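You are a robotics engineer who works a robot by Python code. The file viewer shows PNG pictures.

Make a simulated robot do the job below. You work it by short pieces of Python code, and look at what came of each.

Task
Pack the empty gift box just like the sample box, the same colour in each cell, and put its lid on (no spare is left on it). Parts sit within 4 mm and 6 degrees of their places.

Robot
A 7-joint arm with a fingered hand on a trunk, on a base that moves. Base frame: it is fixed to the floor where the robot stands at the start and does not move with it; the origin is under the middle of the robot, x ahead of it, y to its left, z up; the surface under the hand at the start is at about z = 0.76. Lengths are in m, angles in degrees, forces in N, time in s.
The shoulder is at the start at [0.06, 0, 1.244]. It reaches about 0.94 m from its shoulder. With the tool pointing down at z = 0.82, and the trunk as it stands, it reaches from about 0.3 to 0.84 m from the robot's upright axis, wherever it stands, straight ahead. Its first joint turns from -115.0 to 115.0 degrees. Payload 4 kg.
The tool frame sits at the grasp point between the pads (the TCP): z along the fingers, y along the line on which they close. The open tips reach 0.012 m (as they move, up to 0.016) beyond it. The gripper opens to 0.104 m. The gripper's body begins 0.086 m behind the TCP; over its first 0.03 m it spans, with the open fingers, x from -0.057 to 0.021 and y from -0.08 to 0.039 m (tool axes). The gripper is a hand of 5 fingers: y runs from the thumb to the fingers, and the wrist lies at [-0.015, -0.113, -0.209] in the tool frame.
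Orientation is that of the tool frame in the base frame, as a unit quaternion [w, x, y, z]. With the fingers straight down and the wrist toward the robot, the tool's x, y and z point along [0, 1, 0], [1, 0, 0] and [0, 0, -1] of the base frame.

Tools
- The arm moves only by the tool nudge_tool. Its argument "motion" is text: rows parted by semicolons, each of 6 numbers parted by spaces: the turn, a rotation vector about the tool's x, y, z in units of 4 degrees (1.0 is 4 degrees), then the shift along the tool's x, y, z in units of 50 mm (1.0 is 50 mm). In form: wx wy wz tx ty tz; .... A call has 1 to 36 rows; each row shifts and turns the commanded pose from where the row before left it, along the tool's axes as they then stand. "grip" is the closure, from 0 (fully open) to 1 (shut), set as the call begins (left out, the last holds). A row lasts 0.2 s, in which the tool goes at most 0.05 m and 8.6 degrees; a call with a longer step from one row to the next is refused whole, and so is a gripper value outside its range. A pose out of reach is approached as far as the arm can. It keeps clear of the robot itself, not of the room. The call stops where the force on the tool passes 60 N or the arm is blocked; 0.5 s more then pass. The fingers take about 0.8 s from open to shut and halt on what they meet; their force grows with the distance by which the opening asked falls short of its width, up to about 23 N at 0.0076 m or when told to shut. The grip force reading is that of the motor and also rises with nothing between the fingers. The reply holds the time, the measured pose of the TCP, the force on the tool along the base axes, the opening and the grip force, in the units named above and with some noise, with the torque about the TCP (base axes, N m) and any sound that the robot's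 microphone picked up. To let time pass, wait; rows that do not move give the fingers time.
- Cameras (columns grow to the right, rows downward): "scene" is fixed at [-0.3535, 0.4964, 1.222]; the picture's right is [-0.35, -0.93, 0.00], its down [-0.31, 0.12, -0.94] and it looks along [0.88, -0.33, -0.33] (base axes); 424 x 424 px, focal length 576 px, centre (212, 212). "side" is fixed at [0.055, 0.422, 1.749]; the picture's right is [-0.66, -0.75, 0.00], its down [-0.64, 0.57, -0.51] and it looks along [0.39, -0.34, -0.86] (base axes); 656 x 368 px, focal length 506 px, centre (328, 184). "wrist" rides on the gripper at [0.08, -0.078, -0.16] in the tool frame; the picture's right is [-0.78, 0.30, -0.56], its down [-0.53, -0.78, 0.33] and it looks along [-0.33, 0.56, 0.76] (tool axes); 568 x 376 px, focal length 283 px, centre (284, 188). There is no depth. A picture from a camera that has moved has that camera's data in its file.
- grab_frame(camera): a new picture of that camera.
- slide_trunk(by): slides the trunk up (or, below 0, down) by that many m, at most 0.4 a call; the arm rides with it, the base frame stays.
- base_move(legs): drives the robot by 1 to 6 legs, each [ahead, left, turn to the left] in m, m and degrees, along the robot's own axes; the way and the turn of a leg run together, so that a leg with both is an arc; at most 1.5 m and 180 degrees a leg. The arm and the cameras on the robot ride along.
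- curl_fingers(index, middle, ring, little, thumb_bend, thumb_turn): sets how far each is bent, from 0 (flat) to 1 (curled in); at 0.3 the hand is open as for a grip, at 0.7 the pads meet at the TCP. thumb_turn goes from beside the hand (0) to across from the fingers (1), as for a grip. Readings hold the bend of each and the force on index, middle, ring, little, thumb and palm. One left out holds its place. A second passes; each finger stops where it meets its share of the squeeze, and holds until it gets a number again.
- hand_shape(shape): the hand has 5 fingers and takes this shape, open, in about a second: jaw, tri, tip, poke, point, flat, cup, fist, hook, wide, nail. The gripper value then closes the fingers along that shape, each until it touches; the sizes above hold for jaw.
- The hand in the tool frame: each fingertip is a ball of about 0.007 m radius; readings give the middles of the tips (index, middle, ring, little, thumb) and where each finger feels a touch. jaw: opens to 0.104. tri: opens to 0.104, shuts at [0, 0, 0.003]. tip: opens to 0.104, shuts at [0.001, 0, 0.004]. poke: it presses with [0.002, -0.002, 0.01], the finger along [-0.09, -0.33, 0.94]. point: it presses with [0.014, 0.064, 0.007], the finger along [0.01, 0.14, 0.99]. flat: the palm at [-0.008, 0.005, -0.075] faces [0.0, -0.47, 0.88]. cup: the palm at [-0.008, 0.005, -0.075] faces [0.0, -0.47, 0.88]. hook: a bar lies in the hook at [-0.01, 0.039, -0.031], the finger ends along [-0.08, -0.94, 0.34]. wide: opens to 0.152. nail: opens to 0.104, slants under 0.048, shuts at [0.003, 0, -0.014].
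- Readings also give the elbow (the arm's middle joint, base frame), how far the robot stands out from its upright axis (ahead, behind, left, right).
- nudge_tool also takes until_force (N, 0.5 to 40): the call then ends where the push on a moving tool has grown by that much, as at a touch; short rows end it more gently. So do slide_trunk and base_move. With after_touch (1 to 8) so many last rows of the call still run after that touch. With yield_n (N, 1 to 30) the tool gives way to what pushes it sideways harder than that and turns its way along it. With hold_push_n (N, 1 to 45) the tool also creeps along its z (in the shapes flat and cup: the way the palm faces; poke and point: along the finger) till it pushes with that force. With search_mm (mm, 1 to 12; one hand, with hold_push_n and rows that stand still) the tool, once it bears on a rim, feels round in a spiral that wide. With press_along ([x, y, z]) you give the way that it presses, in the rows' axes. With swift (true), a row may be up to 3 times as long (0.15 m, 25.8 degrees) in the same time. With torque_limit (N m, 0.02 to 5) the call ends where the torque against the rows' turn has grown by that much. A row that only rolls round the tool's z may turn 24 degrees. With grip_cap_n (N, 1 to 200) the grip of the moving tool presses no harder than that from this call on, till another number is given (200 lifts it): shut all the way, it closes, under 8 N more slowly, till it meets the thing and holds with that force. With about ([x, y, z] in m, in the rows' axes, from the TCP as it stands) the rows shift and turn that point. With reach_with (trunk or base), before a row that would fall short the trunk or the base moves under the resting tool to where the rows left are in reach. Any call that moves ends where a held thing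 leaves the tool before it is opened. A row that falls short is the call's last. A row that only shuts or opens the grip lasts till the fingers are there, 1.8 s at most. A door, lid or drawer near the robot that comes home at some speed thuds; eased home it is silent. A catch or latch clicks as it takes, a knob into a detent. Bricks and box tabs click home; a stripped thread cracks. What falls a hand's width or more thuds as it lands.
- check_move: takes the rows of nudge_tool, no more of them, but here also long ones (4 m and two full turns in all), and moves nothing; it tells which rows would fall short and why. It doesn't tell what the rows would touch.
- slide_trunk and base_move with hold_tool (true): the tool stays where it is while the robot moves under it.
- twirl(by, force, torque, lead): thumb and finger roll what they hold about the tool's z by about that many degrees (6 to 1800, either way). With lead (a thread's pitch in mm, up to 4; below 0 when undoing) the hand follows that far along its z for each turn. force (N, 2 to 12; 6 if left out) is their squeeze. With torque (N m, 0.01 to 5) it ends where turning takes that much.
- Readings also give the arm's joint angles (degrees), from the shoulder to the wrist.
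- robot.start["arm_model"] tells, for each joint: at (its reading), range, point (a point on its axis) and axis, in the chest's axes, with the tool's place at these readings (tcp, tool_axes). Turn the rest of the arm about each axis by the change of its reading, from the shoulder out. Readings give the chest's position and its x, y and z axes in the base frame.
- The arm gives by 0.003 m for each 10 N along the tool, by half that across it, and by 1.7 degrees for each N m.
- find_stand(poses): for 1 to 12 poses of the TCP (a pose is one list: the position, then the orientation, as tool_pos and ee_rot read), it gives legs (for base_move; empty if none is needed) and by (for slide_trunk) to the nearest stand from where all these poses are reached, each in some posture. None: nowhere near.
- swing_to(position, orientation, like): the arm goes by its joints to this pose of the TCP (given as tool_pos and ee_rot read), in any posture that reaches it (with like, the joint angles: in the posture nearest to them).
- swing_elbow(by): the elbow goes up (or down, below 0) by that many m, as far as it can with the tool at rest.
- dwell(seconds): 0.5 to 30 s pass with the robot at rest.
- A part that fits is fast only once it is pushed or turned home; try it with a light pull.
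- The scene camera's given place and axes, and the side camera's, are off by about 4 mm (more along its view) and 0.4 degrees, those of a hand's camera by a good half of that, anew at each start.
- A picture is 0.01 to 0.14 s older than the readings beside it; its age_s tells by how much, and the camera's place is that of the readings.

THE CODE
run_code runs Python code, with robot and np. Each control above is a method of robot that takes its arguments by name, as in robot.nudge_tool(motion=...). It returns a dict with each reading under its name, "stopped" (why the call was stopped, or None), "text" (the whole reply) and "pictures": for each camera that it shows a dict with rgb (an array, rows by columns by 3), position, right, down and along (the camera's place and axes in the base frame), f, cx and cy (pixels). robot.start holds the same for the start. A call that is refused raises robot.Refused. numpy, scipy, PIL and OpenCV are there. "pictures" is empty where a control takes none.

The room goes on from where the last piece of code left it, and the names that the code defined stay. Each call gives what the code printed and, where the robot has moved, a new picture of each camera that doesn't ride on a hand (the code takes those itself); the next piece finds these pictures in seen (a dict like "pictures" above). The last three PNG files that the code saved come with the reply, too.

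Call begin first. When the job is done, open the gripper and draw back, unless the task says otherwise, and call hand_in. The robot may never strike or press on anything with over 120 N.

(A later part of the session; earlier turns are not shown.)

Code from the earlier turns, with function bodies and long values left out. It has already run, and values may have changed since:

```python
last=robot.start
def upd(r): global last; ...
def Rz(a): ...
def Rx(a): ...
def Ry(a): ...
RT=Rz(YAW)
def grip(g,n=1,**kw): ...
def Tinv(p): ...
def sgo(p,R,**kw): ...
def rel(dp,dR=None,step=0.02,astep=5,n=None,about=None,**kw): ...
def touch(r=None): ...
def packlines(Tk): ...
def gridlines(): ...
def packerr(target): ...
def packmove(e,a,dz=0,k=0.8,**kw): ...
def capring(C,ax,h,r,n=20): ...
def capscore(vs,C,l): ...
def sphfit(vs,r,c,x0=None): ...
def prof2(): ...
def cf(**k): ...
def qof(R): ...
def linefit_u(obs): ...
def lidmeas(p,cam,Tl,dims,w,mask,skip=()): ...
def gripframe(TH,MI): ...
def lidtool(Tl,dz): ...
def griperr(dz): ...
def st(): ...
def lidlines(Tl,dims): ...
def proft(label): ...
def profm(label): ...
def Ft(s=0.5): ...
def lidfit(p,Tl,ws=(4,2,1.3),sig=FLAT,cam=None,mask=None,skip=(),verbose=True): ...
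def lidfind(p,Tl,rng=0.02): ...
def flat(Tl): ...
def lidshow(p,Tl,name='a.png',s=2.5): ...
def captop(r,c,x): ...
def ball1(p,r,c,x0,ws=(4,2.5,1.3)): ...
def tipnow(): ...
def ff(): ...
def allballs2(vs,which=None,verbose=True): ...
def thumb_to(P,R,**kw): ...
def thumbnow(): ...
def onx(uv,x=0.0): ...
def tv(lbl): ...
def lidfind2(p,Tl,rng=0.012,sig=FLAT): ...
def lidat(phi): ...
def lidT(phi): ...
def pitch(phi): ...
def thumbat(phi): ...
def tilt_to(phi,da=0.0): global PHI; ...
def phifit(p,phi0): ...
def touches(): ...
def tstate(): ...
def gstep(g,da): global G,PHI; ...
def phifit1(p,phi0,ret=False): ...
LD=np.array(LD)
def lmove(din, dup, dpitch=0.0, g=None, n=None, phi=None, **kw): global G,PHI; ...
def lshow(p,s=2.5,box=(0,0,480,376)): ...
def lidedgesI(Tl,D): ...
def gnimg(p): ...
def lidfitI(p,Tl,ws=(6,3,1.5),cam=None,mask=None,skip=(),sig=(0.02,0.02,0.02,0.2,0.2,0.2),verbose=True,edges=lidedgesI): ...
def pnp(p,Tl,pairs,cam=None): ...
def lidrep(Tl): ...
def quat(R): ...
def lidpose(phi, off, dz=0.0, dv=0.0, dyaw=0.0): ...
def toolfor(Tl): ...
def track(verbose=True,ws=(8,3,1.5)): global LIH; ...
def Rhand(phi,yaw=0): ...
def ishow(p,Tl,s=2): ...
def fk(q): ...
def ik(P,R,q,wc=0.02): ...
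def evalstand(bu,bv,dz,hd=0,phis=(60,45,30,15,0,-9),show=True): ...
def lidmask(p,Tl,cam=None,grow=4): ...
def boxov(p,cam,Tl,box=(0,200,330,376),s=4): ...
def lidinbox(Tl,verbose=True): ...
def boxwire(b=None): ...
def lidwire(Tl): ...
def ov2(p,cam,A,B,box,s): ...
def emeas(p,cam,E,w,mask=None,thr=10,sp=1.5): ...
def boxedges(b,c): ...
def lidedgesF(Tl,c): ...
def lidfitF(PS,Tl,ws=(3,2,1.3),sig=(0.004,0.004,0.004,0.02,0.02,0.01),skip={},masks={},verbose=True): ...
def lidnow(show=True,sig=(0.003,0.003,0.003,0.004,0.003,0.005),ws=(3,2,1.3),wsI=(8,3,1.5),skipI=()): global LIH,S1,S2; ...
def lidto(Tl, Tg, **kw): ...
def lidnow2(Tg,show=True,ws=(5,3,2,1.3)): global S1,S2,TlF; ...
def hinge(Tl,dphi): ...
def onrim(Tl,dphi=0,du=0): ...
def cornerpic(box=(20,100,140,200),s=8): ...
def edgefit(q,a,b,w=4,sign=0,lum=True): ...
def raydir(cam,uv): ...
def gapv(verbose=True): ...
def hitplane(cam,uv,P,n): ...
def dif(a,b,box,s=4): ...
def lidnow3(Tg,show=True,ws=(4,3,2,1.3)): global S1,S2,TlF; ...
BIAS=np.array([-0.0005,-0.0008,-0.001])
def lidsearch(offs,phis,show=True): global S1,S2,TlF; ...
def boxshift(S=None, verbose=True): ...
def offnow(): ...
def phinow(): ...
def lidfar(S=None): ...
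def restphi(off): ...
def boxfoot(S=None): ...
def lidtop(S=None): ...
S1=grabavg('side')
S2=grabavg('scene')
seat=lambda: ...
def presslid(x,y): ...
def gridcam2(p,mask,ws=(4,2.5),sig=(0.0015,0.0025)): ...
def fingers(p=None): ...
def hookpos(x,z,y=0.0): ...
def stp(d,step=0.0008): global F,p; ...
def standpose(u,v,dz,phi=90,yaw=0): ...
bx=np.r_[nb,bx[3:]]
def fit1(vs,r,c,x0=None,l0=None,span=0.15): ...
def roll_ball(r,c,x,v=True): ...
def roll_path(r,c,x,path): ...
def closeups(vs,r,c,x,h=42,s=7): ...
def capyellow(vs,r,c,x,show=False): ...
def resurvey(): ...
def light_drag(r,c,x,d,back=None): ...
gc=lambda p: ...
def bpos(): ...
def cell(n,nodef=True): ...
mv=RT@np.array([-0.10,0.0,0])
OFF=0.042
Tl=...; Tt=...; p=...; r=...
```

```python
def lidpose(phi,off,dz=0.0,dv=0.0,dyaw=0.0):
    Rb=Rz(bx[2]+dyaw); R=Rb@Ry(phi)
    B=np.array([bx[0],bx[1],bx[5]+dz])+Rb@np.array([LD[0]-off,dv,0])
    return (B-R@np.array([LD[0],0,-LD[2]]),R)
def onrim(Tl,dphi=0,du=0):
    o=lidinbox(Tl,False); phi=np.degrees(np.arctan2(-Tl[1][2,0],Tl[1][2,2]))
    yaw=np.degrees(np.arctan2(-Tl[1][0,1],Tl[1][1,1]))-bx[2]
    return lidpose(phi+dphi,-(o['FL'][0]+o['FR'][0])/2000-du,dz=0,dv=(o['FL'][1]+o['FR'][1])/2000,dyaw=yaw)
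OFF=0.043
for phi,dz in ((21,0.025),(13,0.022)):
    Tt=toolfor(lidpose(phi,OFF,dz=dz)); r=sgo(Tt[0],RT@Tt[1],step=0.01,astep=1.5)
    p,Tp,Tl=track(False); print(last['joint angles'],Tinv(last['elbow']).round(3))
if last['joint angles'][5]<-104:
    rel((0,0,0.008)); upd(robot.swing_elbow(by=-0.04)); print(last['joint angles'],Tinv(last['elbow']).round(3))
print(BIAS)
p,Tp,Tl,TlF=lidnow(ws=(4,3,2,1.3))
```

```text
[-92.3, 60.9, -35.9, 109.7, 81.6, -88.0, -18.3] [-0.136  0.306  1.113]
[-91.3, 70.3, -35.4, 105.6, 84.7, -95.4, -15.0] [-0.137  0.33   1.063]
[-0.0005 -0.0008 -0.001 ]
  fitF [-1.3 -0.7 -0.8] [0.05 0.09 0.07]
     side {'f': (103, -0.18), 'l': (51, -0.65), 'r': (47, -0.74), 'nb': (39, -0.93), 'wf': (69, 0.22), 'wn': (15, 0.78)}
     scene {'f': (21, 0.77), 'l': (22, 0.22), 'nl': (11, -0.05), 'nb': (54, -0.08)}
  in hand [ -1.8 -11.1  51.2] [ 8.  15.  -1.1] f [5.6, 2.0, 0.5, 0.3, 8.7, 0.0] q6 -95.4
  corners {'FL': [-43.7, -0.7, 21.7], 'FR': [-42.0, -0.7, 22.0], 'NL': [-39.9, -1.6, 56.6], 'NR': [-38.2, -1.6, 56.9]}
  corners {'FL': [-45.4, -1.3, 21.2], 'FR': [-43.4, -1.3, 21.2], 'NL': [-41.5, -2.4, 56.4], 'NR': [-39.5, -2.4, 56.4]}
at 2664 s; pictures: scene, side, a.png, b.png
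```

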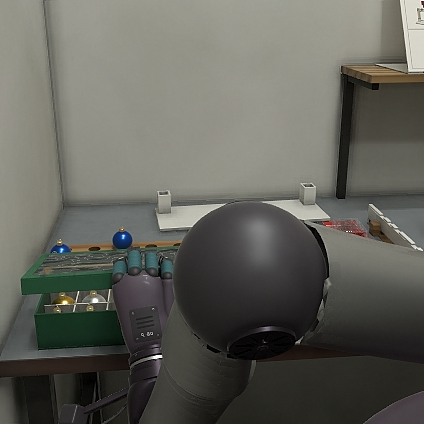

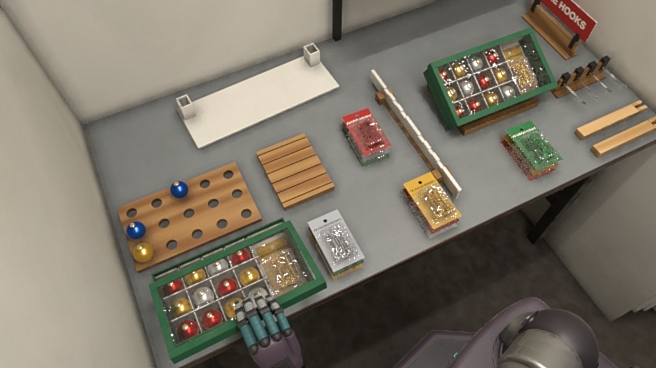

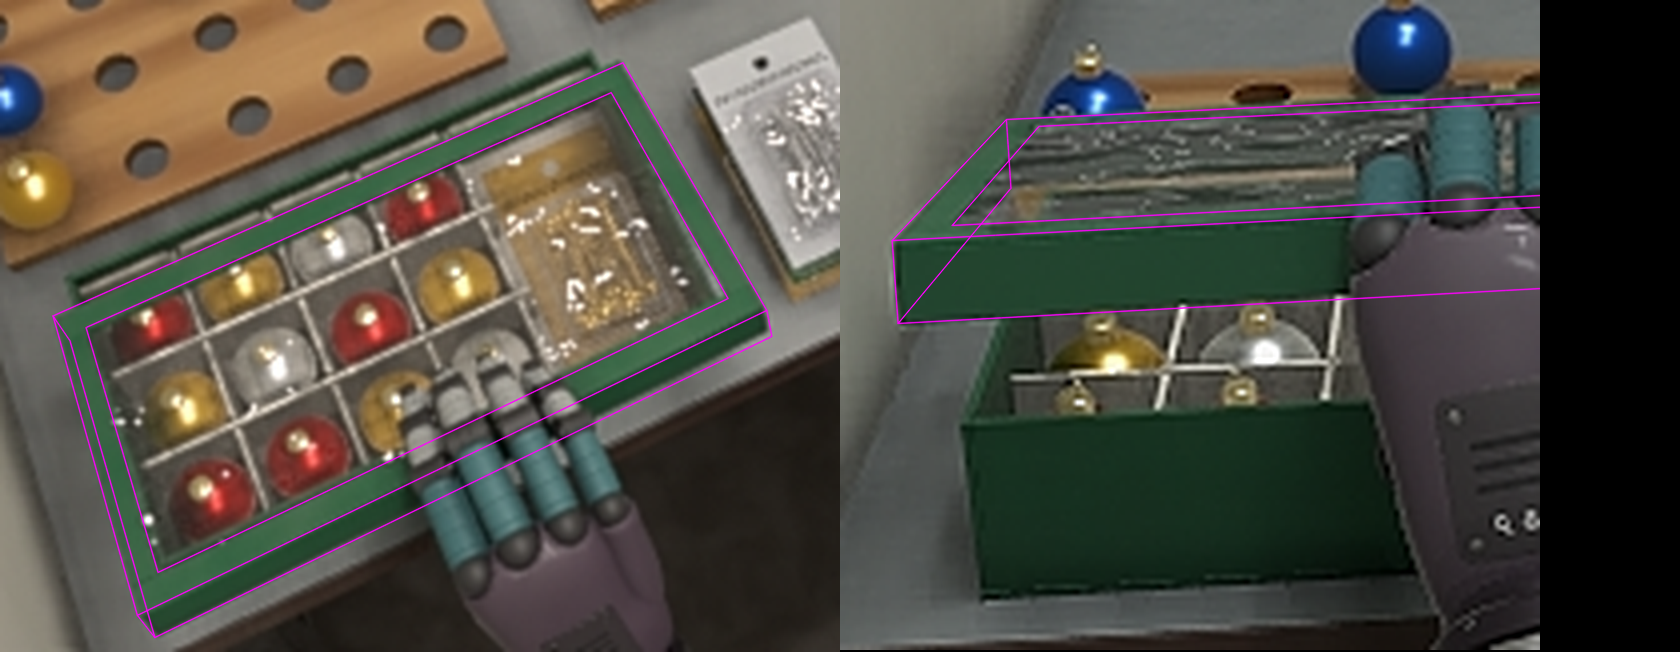

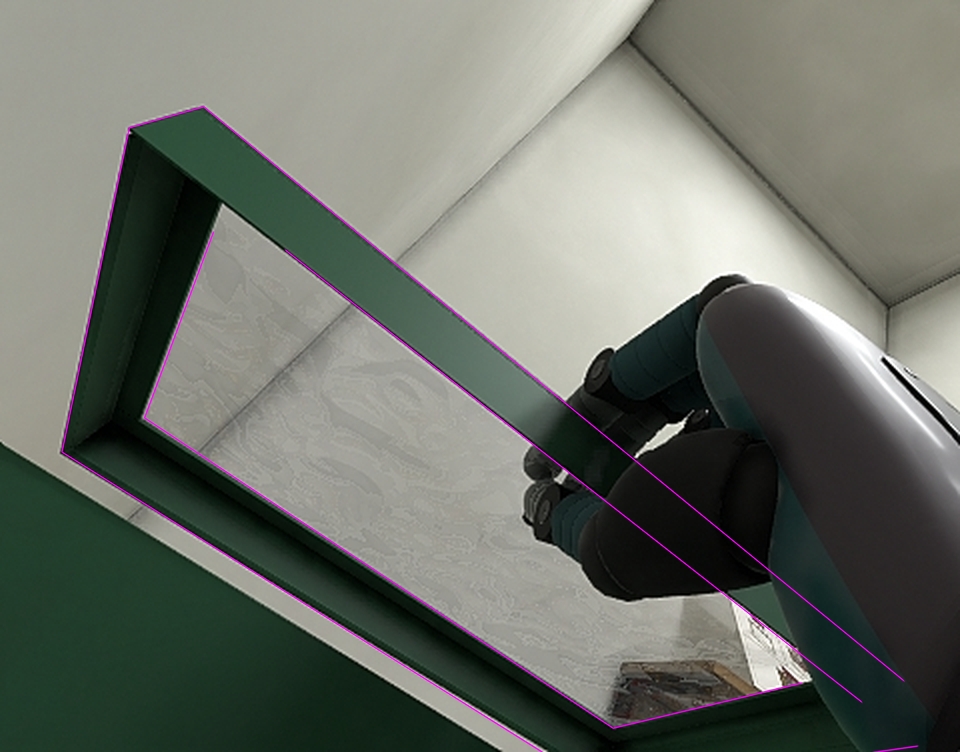

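```python
print(boxfoot(S2)); s=boxshift(S1)
r=lidto(TlF,lidpose(13,OFF,dz=0.006),step=0.004,astep=1)
p,Tp,Tl,TlF=lidnow(skipI=('fb',))
```

```text
[-0.01  0.  ]
  box far rim shift mm [-0.35 -0.29]
  fitF [ 0.5  0.8 -0.1] [ 0.29  0.03 -0.27]
     side {'f': (102, -0.19), 'l': (50, -0.69), 'r': (46, -0.82), 'nb': (59, -0.8), 'wf': (48, 0.45), 'wn': (13, 0.49)}
     scene {'f': (34, 0.91), 'l': (22, 0.35), 'nl': (10, -0.1), 'nb': (53, 0.06)}
  in hand [ -3.3 -12.2  50. ] [ 7.3 15.3 -0.7] f [5.5, 2.0, 0.4, 0.2, 8.6, 0.0] q6 -95.6
  corners {'FL': [-44.7, -1.0, 4.1], 'FR': [-42.8, -0.9, 8.0], 'NL': [-40.3, -1.5, 41.5], 'NR': [-38.4, -1.5, 45.3]}
  corners {'FL': [-43.4, -0.4, 4.4], 'FR': [-43.2, -0.4, 7.1], 'NL': [-39.0, -0.2, 41.9], 'NR': [-38.7, -0.1, 44.6]}
at 2666 s; pictures: scene, side, a.png, b.png
```

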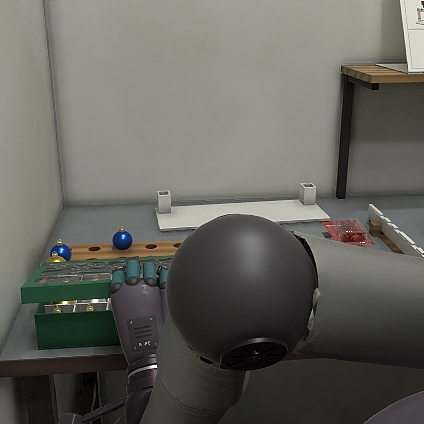

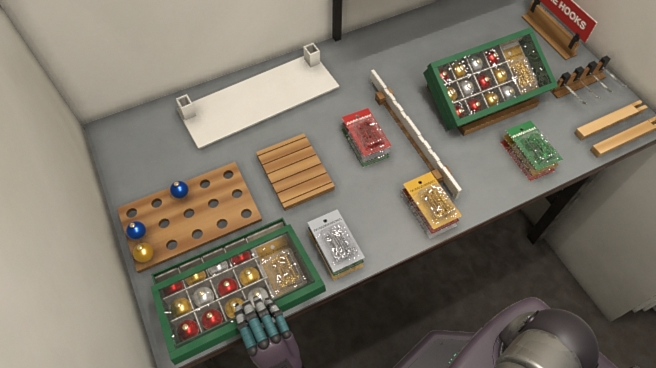

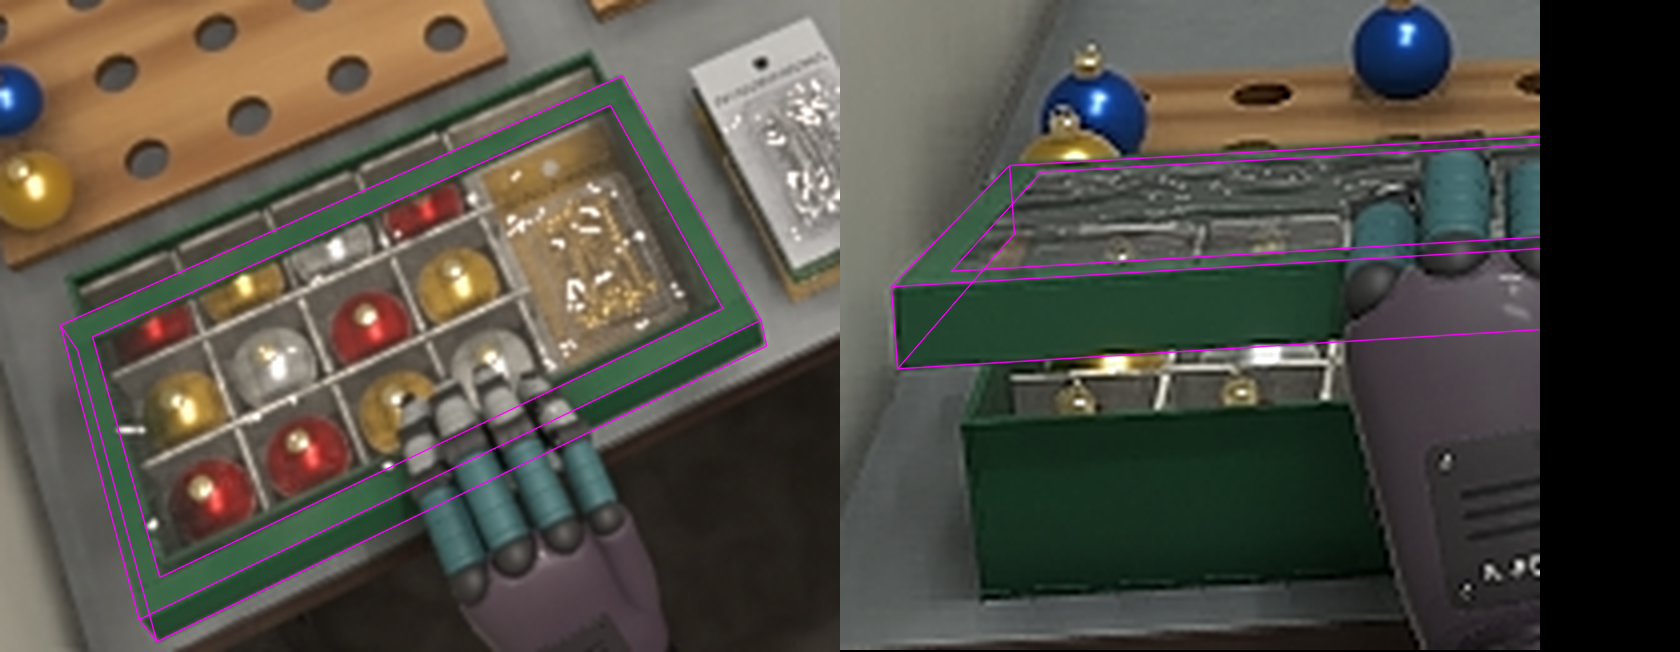

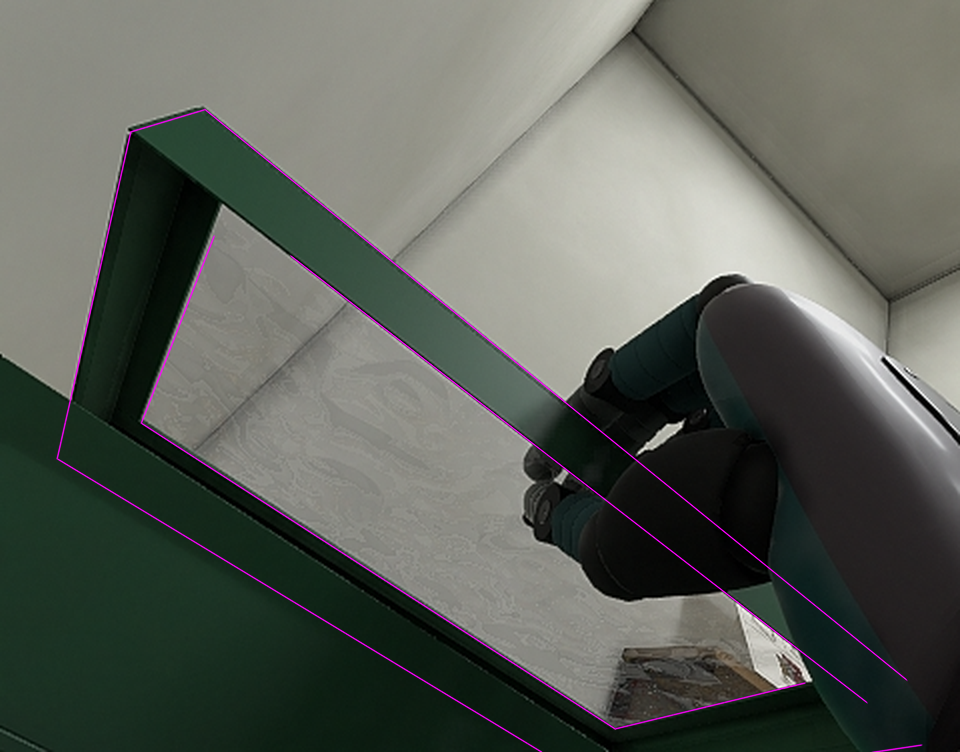

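```python
F00=Ft(0.5)
r=rel((0,0.0003,-0.004),Rx(0.2),about=TlF[0],step=0.0012)
p,Tp,Tl,TlF=lidnow(show=False,skipI=('fb',)); print(Ft(0.5)-F00,boxfoot(S2))
r=rel((0,0,-0.002),step=0.0007)
p,Tp,Tl,TlF=lidnow(skipI=('fb',)); print(Ft(0.5)-F00,boxfoot(S2))
```

```text
fitF [-0.1  1.  -0.3] [ 0.27  0.01 -0.25]
     side {'f': (102, -0.13), 'l': (50, -0.7), 'r': (46, -0.84), 'nb': (52, -0.96), 'wf': (59, 0.4), 'wn': (16, 0.38)}
     scene {'f': (32, 0.96), 'l': (22, 0.44), 'nl': (10, -0.06), 'nb': (55, 0.09)}
  in hand [ -3.2 -12.2  50. ] [ 7.7 15.4 -0.8] f [5.6, 1.8, 0.9, 0.0, 8.6, 0.0] q6 -95.8
  corners {'FL': [-43.5, -0.0, 1.1], 'FR': [-42.7, -0.0, 3.1], 'NL': [-39.1, -0.2, 38.6], 'NR': [-38.2, -0.2, 40.6]}
  corners {'FL': [-42.9, 0.8, 1.4], 'FR': [-43.6, 0.8, 2.3], 'NL': [-38.5, 1.3, 38.8], 'NR': [-39.2, 1.3, 39.8]}
[-0.56 -0.02  0.18] [-0.02 -0.01]
  fitF [-0.3 -0.  -0.7] [0.09 0.03 0.  ]
     side {'f': (102, -0.13), 'l': (50, -0.66), 'r': (46, -0.79), 'nb': (44, -0.72), 'wf': (54, 0.27), 'wn': (28, 0.26)}
     scene {'f': (32, 0.67), 'l': (22, 0.31), 'nl': (10, -0.03), 'nb': (55, 0.08)}
  in hand [ -2.6 -11.7  50.6] [ 8.1 15.2 -1.2] f [5.6, 1.8, 0.9, 0.0, 8.8, 0.0] q6 -95.9
  corners {'FL': [-41.8, 0.6, 0.6], 'FR': [-43.1, 0.6, 0.4], 'NL': [-37.4, 1.3, 37.7], 'NR': [-38.8, 1.3, 37.5]}
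  corners {'FL': [-42.2, 0.6, 0.2], 'FR': [-43.6, 0.6, -0.4], 'NL': [-37.9, 1.3, 37.3], 'NR': [-39.3, 1.4, 36.7]}
[-0.87 -0.1   0.7 ] [ 0.02 -0.02]
at 2670 s; pictures: scene, side, a.png, b.png
```

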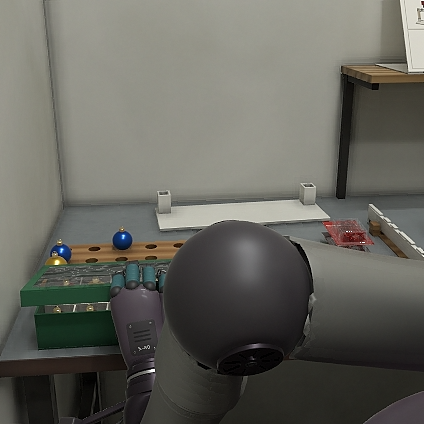

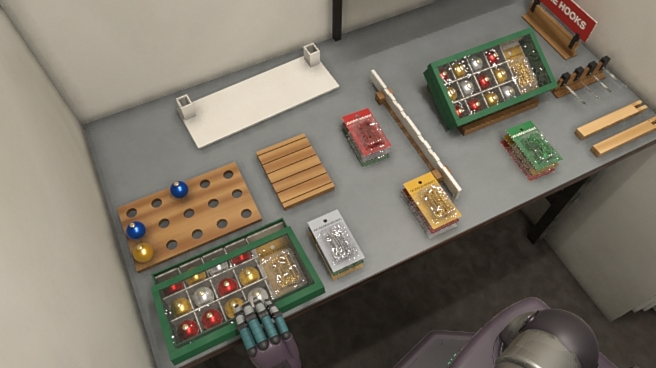

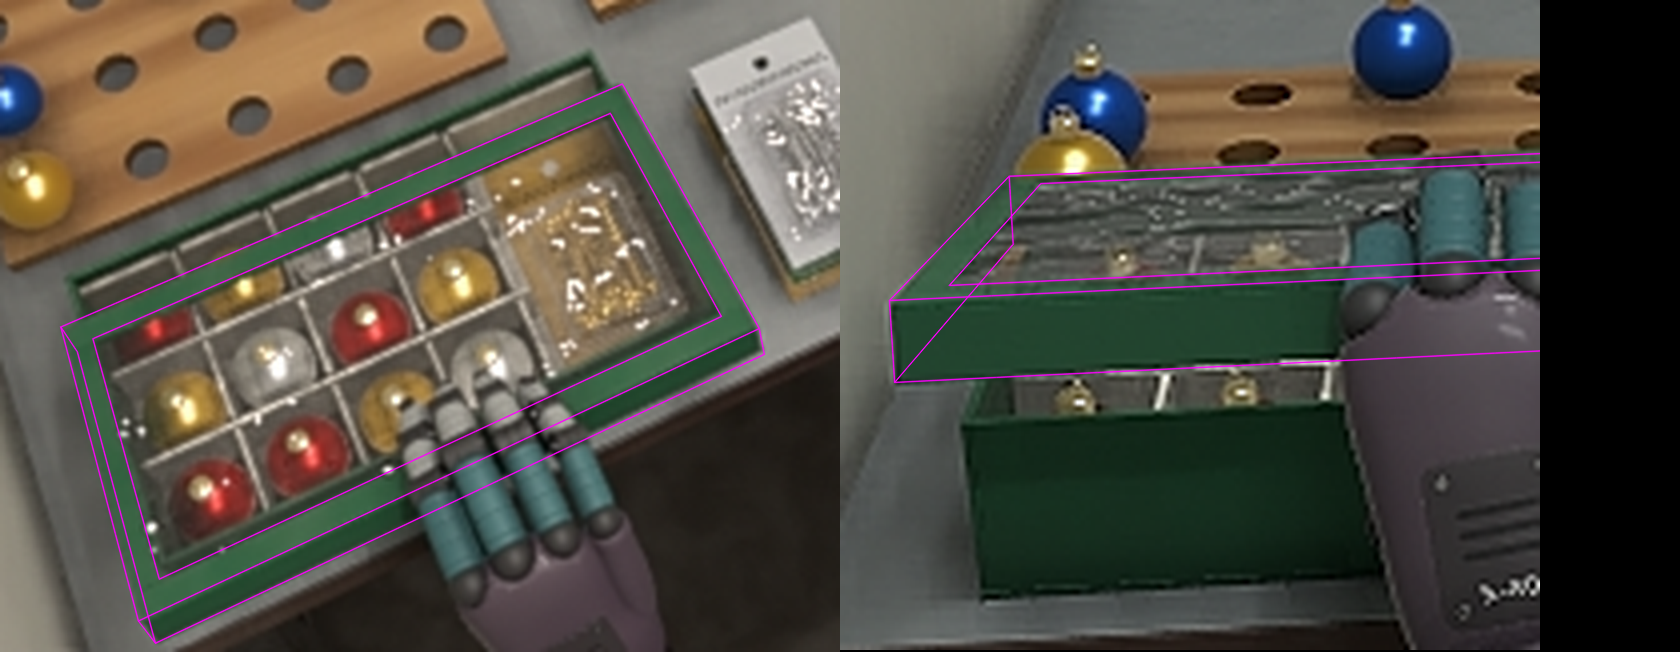

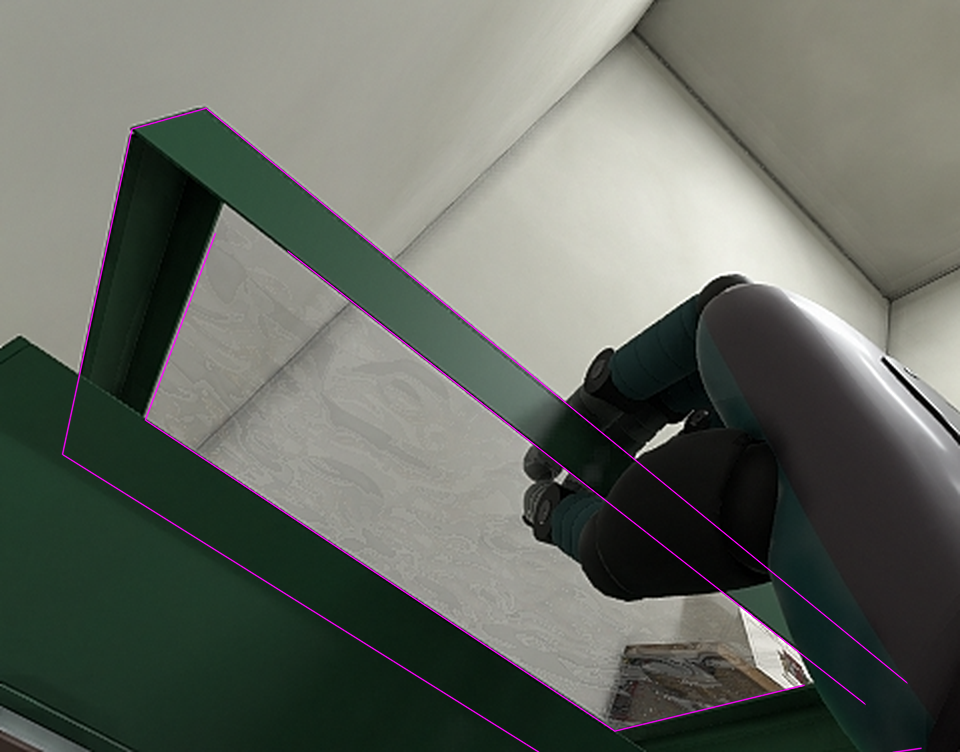

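```python
r=rel((0,-0.0009,0.0012),Rz(0.25),about=TlF[0],step=0.0007)
p,Tp,Tl,TlF=lidnow(show=False,skipI=('fb',)); print(Ft(0.5)-F00,boxfoot(S2))
```

```text
fitF [-0.4 -0.1 -0.6] [ 0.15 -0.01  0.  ]
     side {'f': (102, -0.12), 'l': (50, -0.67), 'r': (46, -0.72), 'nb': (50, -0.73), 'wf': (58, 0.3), 'wn': (23, 0.15)}
     scene {'f': (34, 1.06), 'l': (22, 0.31), 'nl': (10, 0.02), 'nb': (50, 0.13)}
  in hand [ -2.5 -11.9  50.8] [ 8.  15.5 -1.1] f [5.6, 1.8, 0.9, 0.3, 8.7, 0.0] q6 -95.9
  corners {'FL': [-43.1, 0.5, 1.5], 'FR': [-41.5, 0.5, -0.6], 'NL': [-38.7, -0.7, 39.1], 'NR': [-37.0, -0.7, 37.0]}
  corners {'FL': [-43.6, 0.4, 1.4], 'FR': [-42.1, 0.4, -1.4], 'NL': [-39.1, -0.8, 39.0], 'NR': [-37.6, -0.8, 36.1]}
[-0.43 -0.1   0.57] [0. 0.]
at 2672 s; pictures: scene, side
```

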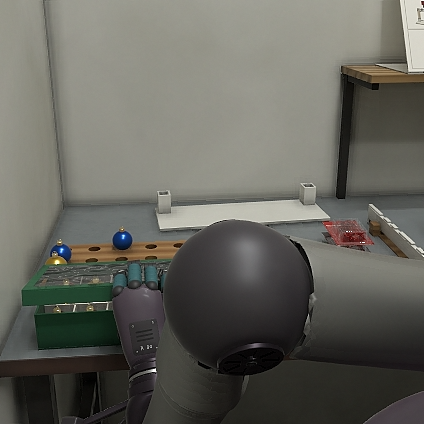

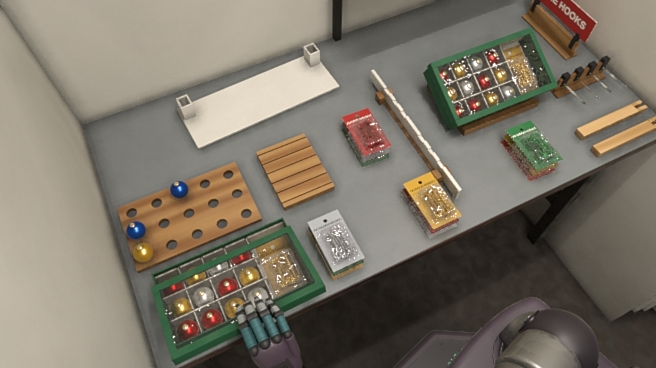

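```python
r=rel((0,-0.0002,-0.0015),step=0.0007)
p,Tp,Tl,TlF=lidnow(show=False,skipI=('fb',)); print(Ft(0.5)-F00,boxfoot(S2))
grip(0.9,2)
p,o=lidnow2(onrim(TlF,-1.5),ws=(5,3,2,1.3)); print(boxfoot(S2))
```

```text
fitF [-0.4  0.4  0.2] [ 0.22  0.09 -0.23]
     side {'f': (102, -0.19), 'l': (50, -0.56), 'r': (45, -0.94), 'nb': (38, -1.02), 'wf': (54, 0.24), 'wn': (29, 0.44)}
     scene {'f': (37, 0.34), 'l': (22, 0.27), 'nl': (10, -0.07), 'nb': (54, 0.01)}
  in hand [ -3.3 -11.8  49.7] [ 7.7 15.  -1.1] f [5.6, 1.8, 0.9, 0.1, 8.8, 0.1] q6 -96.0
  corners {'FL': [-43.9, -0.3, 0.5], 'FR': [-41.8, -0.3, -0.1], 'NL': [-39.7, -1.5, 36.7], 'NR': [-37.6, -1.5, 36.1]}
  corners {'FL': [-43.5, -0.1, 1.1], 'FR': [-42.8, -0.1, -0.3], 'NL': [-39.4, -0.7, 37.5], 'NR': [-38.6, -0.7, 36.1]}
[-0.1   0.02  0.02] [ 0.05 -0.  ]
  fitF [ 1.9 -0.7  0.7] [ 0.11  0.78 -0.15]
     side {'f': (101, -0.19), 'l': (51, -0.62), 'r': (46, -0.81), 'nb': (43, -0.87), 'wf': (59, 0.33), 'wn': (32, 0.33)}
     scene {'f': (33, 0.57), 'l': (23, 0.34), 'nl': (10, -0.28), 'nb': (53, 0.07)}
  corners {'FL': [-41.6, -0.9, -0.5], 'FR': [-41.7, -0.9, -0.9], 'NL': [-37.9, -0.8, 33.9], 'NR': [-38.0, -0.8, 33.5]}
  phi 12.4 thumb in lid (in,v,up) [32.8  2.9 12.9] thumb [0.2548 0.4348 0.8569] f [0.0, 0.1, 0.1, 0.0, 0.2, 0.0]
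[ 0.01 -0.01]
at 2675 s; pictures: scene, side, a.png, b.png
```

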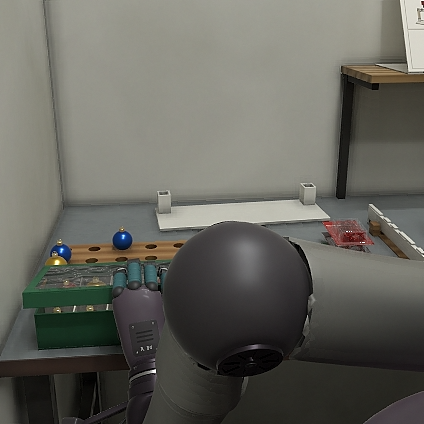

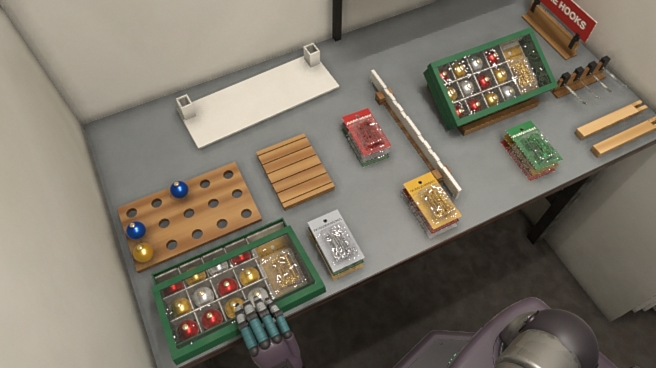

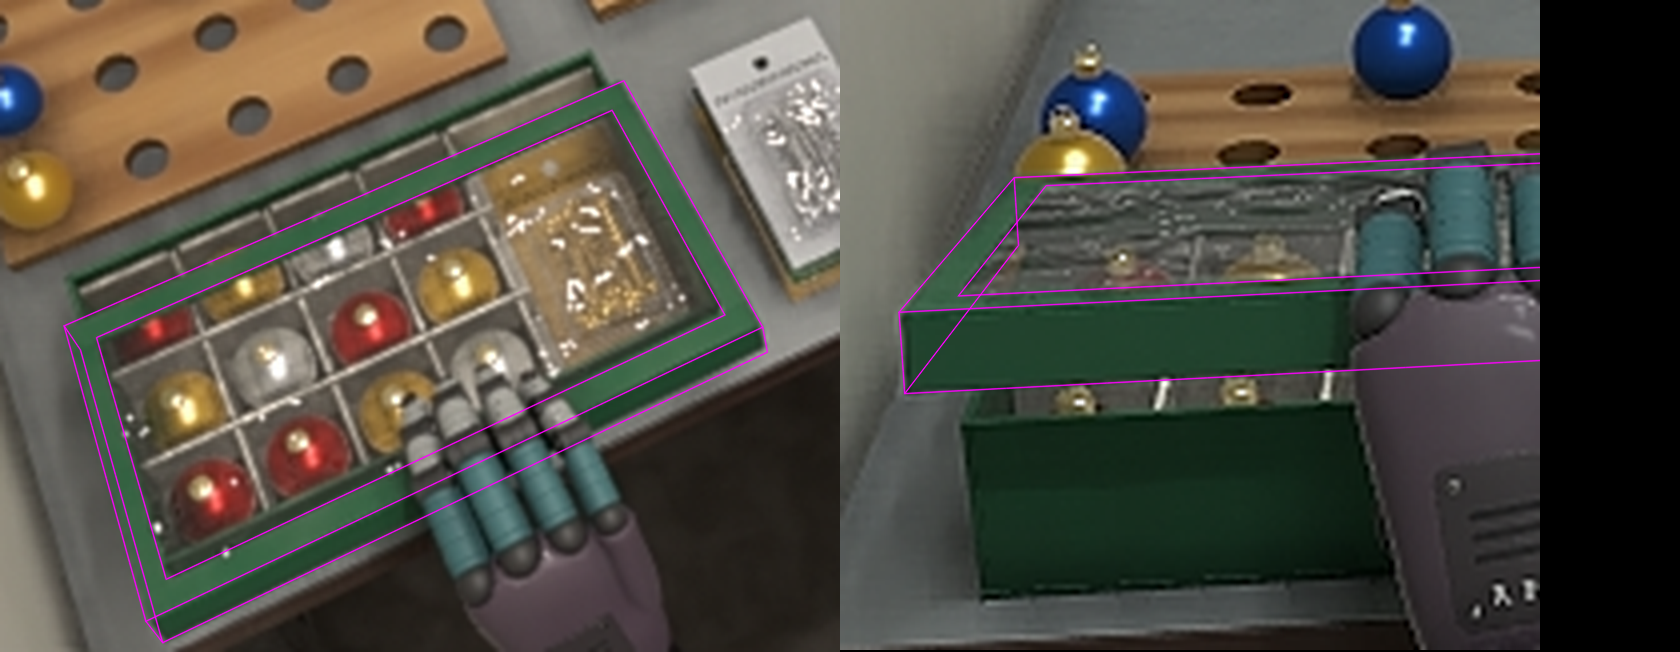

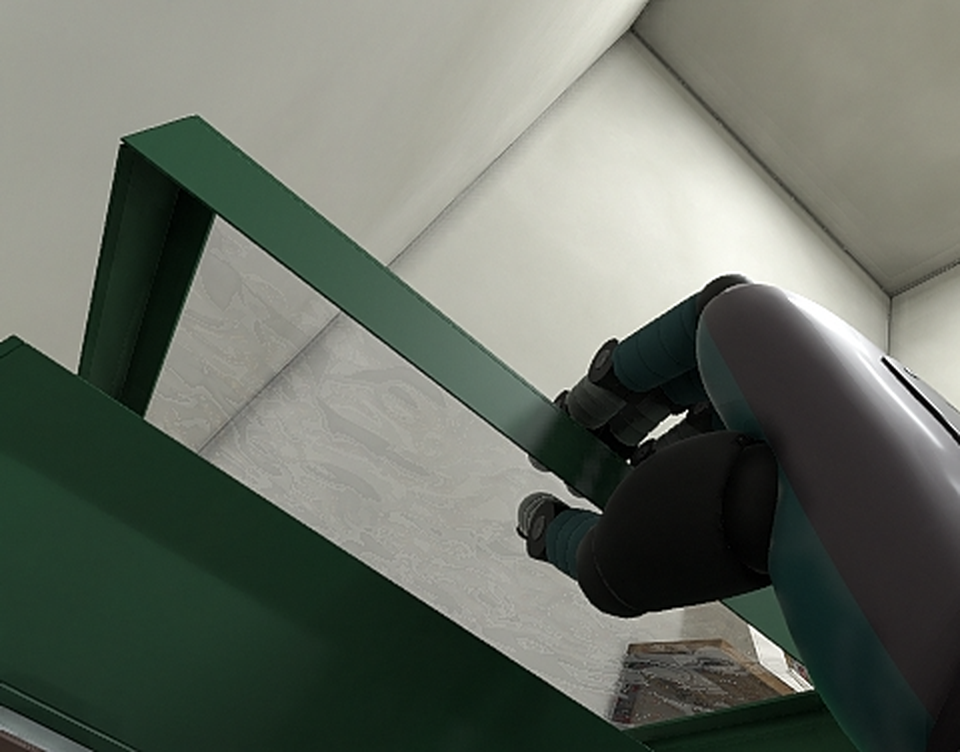

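```python
r=rel((0,0.0016,0),step=0.001,n=2,grip=0.8)
p,o=lidnow2(onrim(TlF,-1.3),show=False)
r=rel((0,0.0008,0),step=0.001,n=2,grip=0.7)
p,o=lidnow2(onrim(TlF,-1.3)); print(boxfoot(S2))
```

```text
fitF [ 2.2  0.3 -3.1] [ 0.03 -0.56  0.41]
     side {'f': (101, -0.3), 'l': (50, -0.68), 'r': (47, -0.53), 'nb': (60, -0.42), 'wf': (66, 0.09), 'wn': (44, 0.03)}
     scene {'f': (29, 1.37), 'l': (25, 0.46), 'nl': (10, -0.16), 'nb': (51, 0.17)}
  corners {'FL': [-40.7, -0.1, -2.4], 'FR': [-38.8, -0.1, -3.0], 'NL': [-38.0, -1.2, 26.9], 'NR': [-36.1, -1.2, 26.4]}
  phi 10.5 thumb in lid (in,v,up) [33.7  2.9 11.3] thumb [0.2562 0.4347 0.8491] f [0.0, 0.0, 0.0, 0.1, 0.1, 0.0]
  fitF [ 0.8  0.3 -3.6] [ 0.09 -0.12  0.08]
     side {'f': (101, -0.37), 'l': (52, -0.67), 'r': (48, -0.4), 'nb': (59, -0.41), 'wf': (68, -0.01), 'wn': (45, 0.22)}
     scene {'f': (24, 1.72), 'l': (26, 0.49), 'nl': (10, -0.16), 'nb': (18, 1.11)}
  corners {'FL': [-40.6, 0.6, -3.3], 'FR': [-38.3, 0.7, -3.8], 'NL': [-38.6, -0.6, 22.1], 'NR': [-36.3, -0.6, 21.6]}
  phi 9.1 thumb in lid (in,v,up) [34.   2.2 10.7] thumb [0.2558 0.4346 0.8446] f [0.1, 0.0, 0.0, 0.0, 0.3, 0.1]
[0.07 0.  ]
at 2679 s; pictures: scene, side, a.png, b.png
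```

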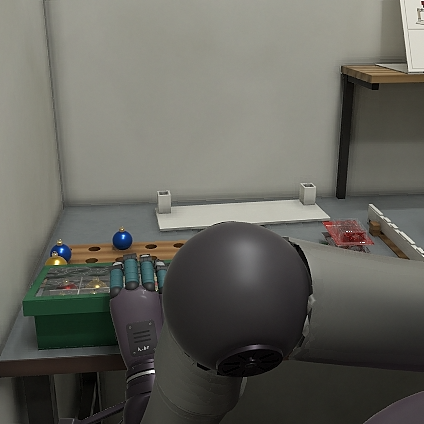

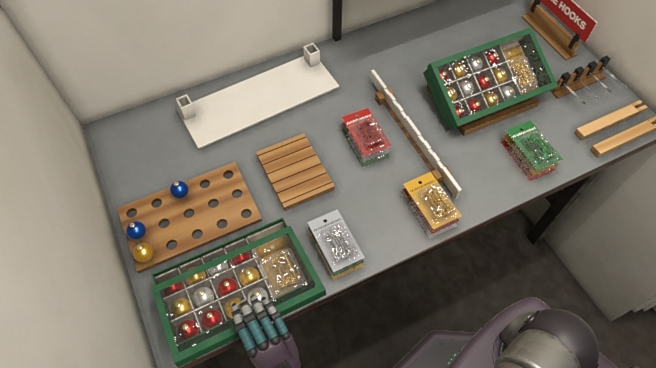

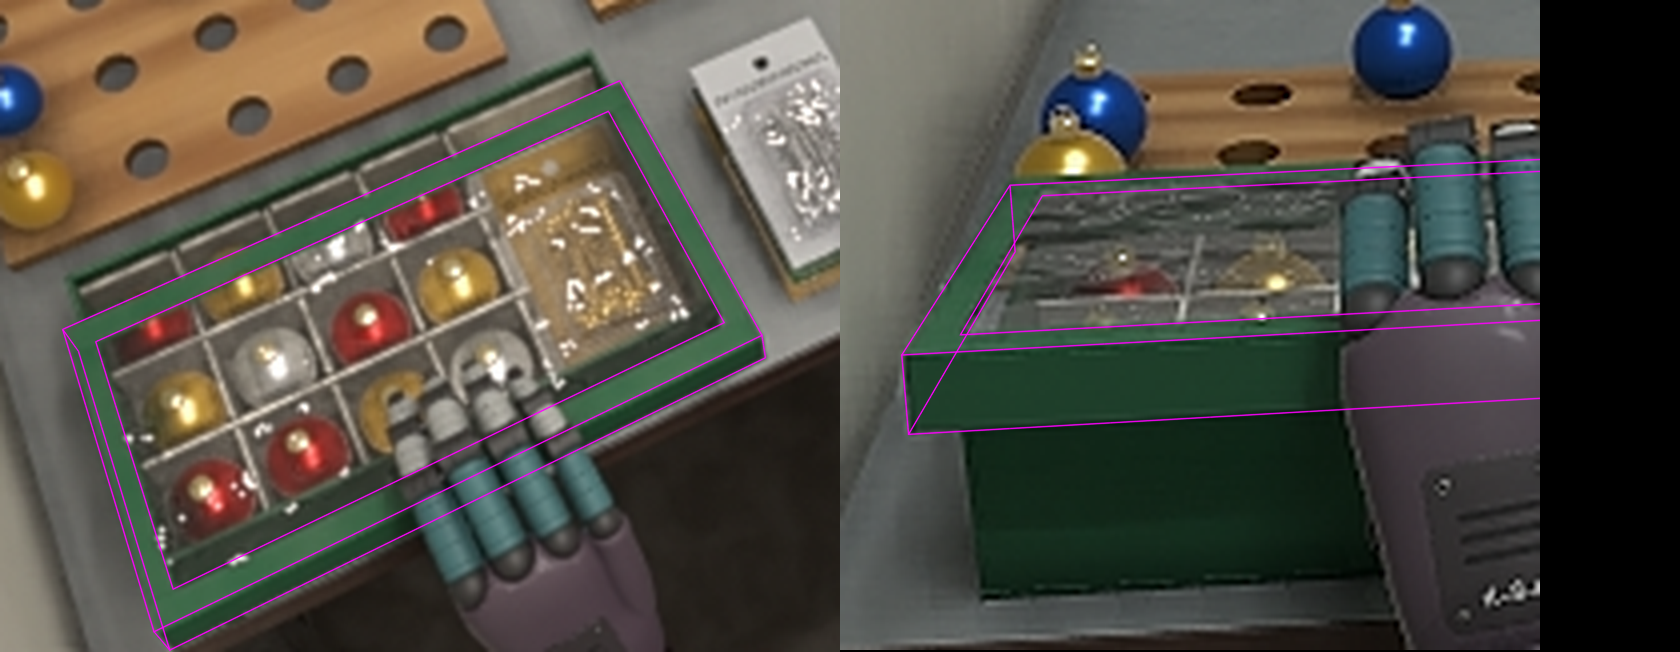

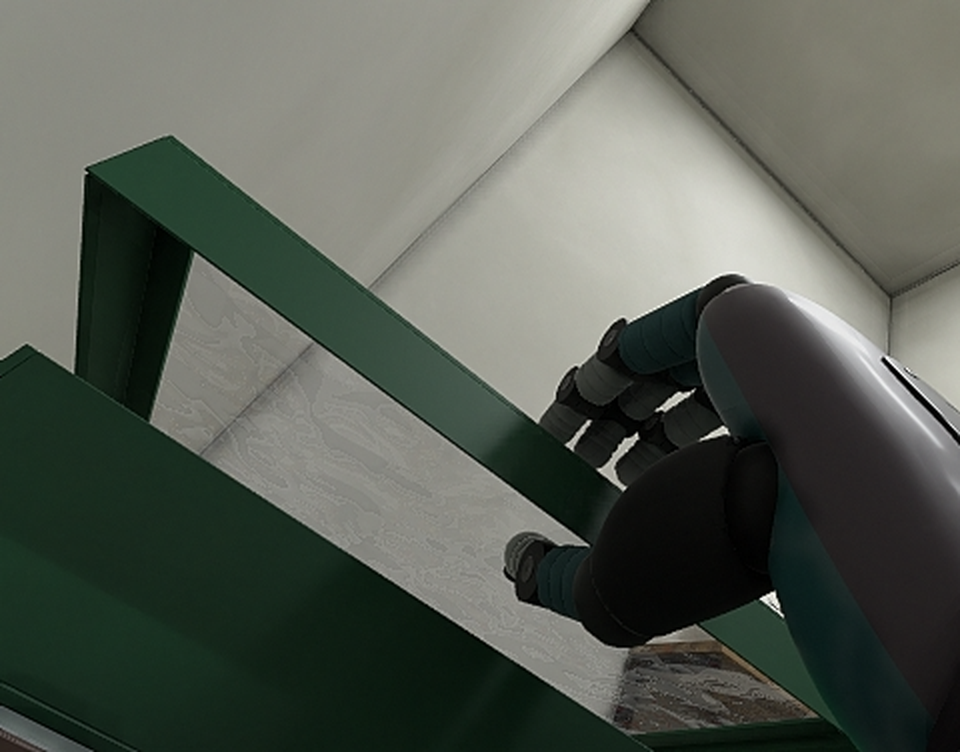

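```python
p,o=lidnow3(onrim(TlF,0.3,-0.002),show=False)
r=rel((-0.0062,-0.0001,-0.008),step=0.001)
o0=offnow(); p,o=lidsearch(np.arange(o0+0.001,o0+0.008,0.001),phinow()-3.5+np.array([-1,0,1])); print(boxfoot(S2))
```

```text
fitF [ 0.7 -0.8 -0.7] [ 0.02  0.58 -0.02]
     side {'f': (101, -0.26), 'l': (52, -0.55), 'r': (47, -0.92), 'nb': (60, -0.32), 'wf': (74, -0.04), 'wn': (47, -0.09)}
     scene {'l': (24, -0.0), 'nl': (10, 0.12)}
  corners {'FL': [-42.3, 0.1, -1.6], 'FR': [-40.2, 0.1, -1.6], 'NL': [-39.9, -1.1, 26.2], 'NR': [-37.8, -1.1, 26.2]}
  phi 9.9 thumb in lid (in,v,up) [36.   2.7  7.1] thumb [0.2558 0.4346 0.8446] f [0.0, 0.1, 0.0, 0.0, 0.1, 0.0]
[(307, np.float64(0.045250000000000005), np.float64(5.440748165740084)), (305, np.float64(0.046250000000000006), np.float64(5.440748165740084)), (302, np.float64(0.046250000000000006), np.float64(6.440748165740084))]
  fitF [ 0.4 -0.4 -0.7] [-0.02 -0.05  0.31]
     side {'f': (101, -0.33), 'l': (54, -0.58), 'r': (50, -0.53), 'nb': (57, -0.56), 'wf': (90, -0.32), 'wn': (50, -0.27)}
     scene {'l': (31, 0.2), 'nl': (10, -0.37), 'nb': (11, 0.87)}
  corners {'FL': [-45.7, 0.1, -0.7], 'FR': [-44.1, 0.1, -0.7], 'NL': [-45.0, -0.8, 14.5], 'NR': [-43.4, -0.8, 14.4]}
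  phi 5.4 thumb in lid (in,v,up) [36.3  1.5  7.3] thumb [0.2507 0.4336 0.8358] f [0.0, 0.1, 0.0, 0.0, 0.2, 0.0]
[0.01 0.01]
at 2682 s; pictures: scene, side, a.png, b.png
```

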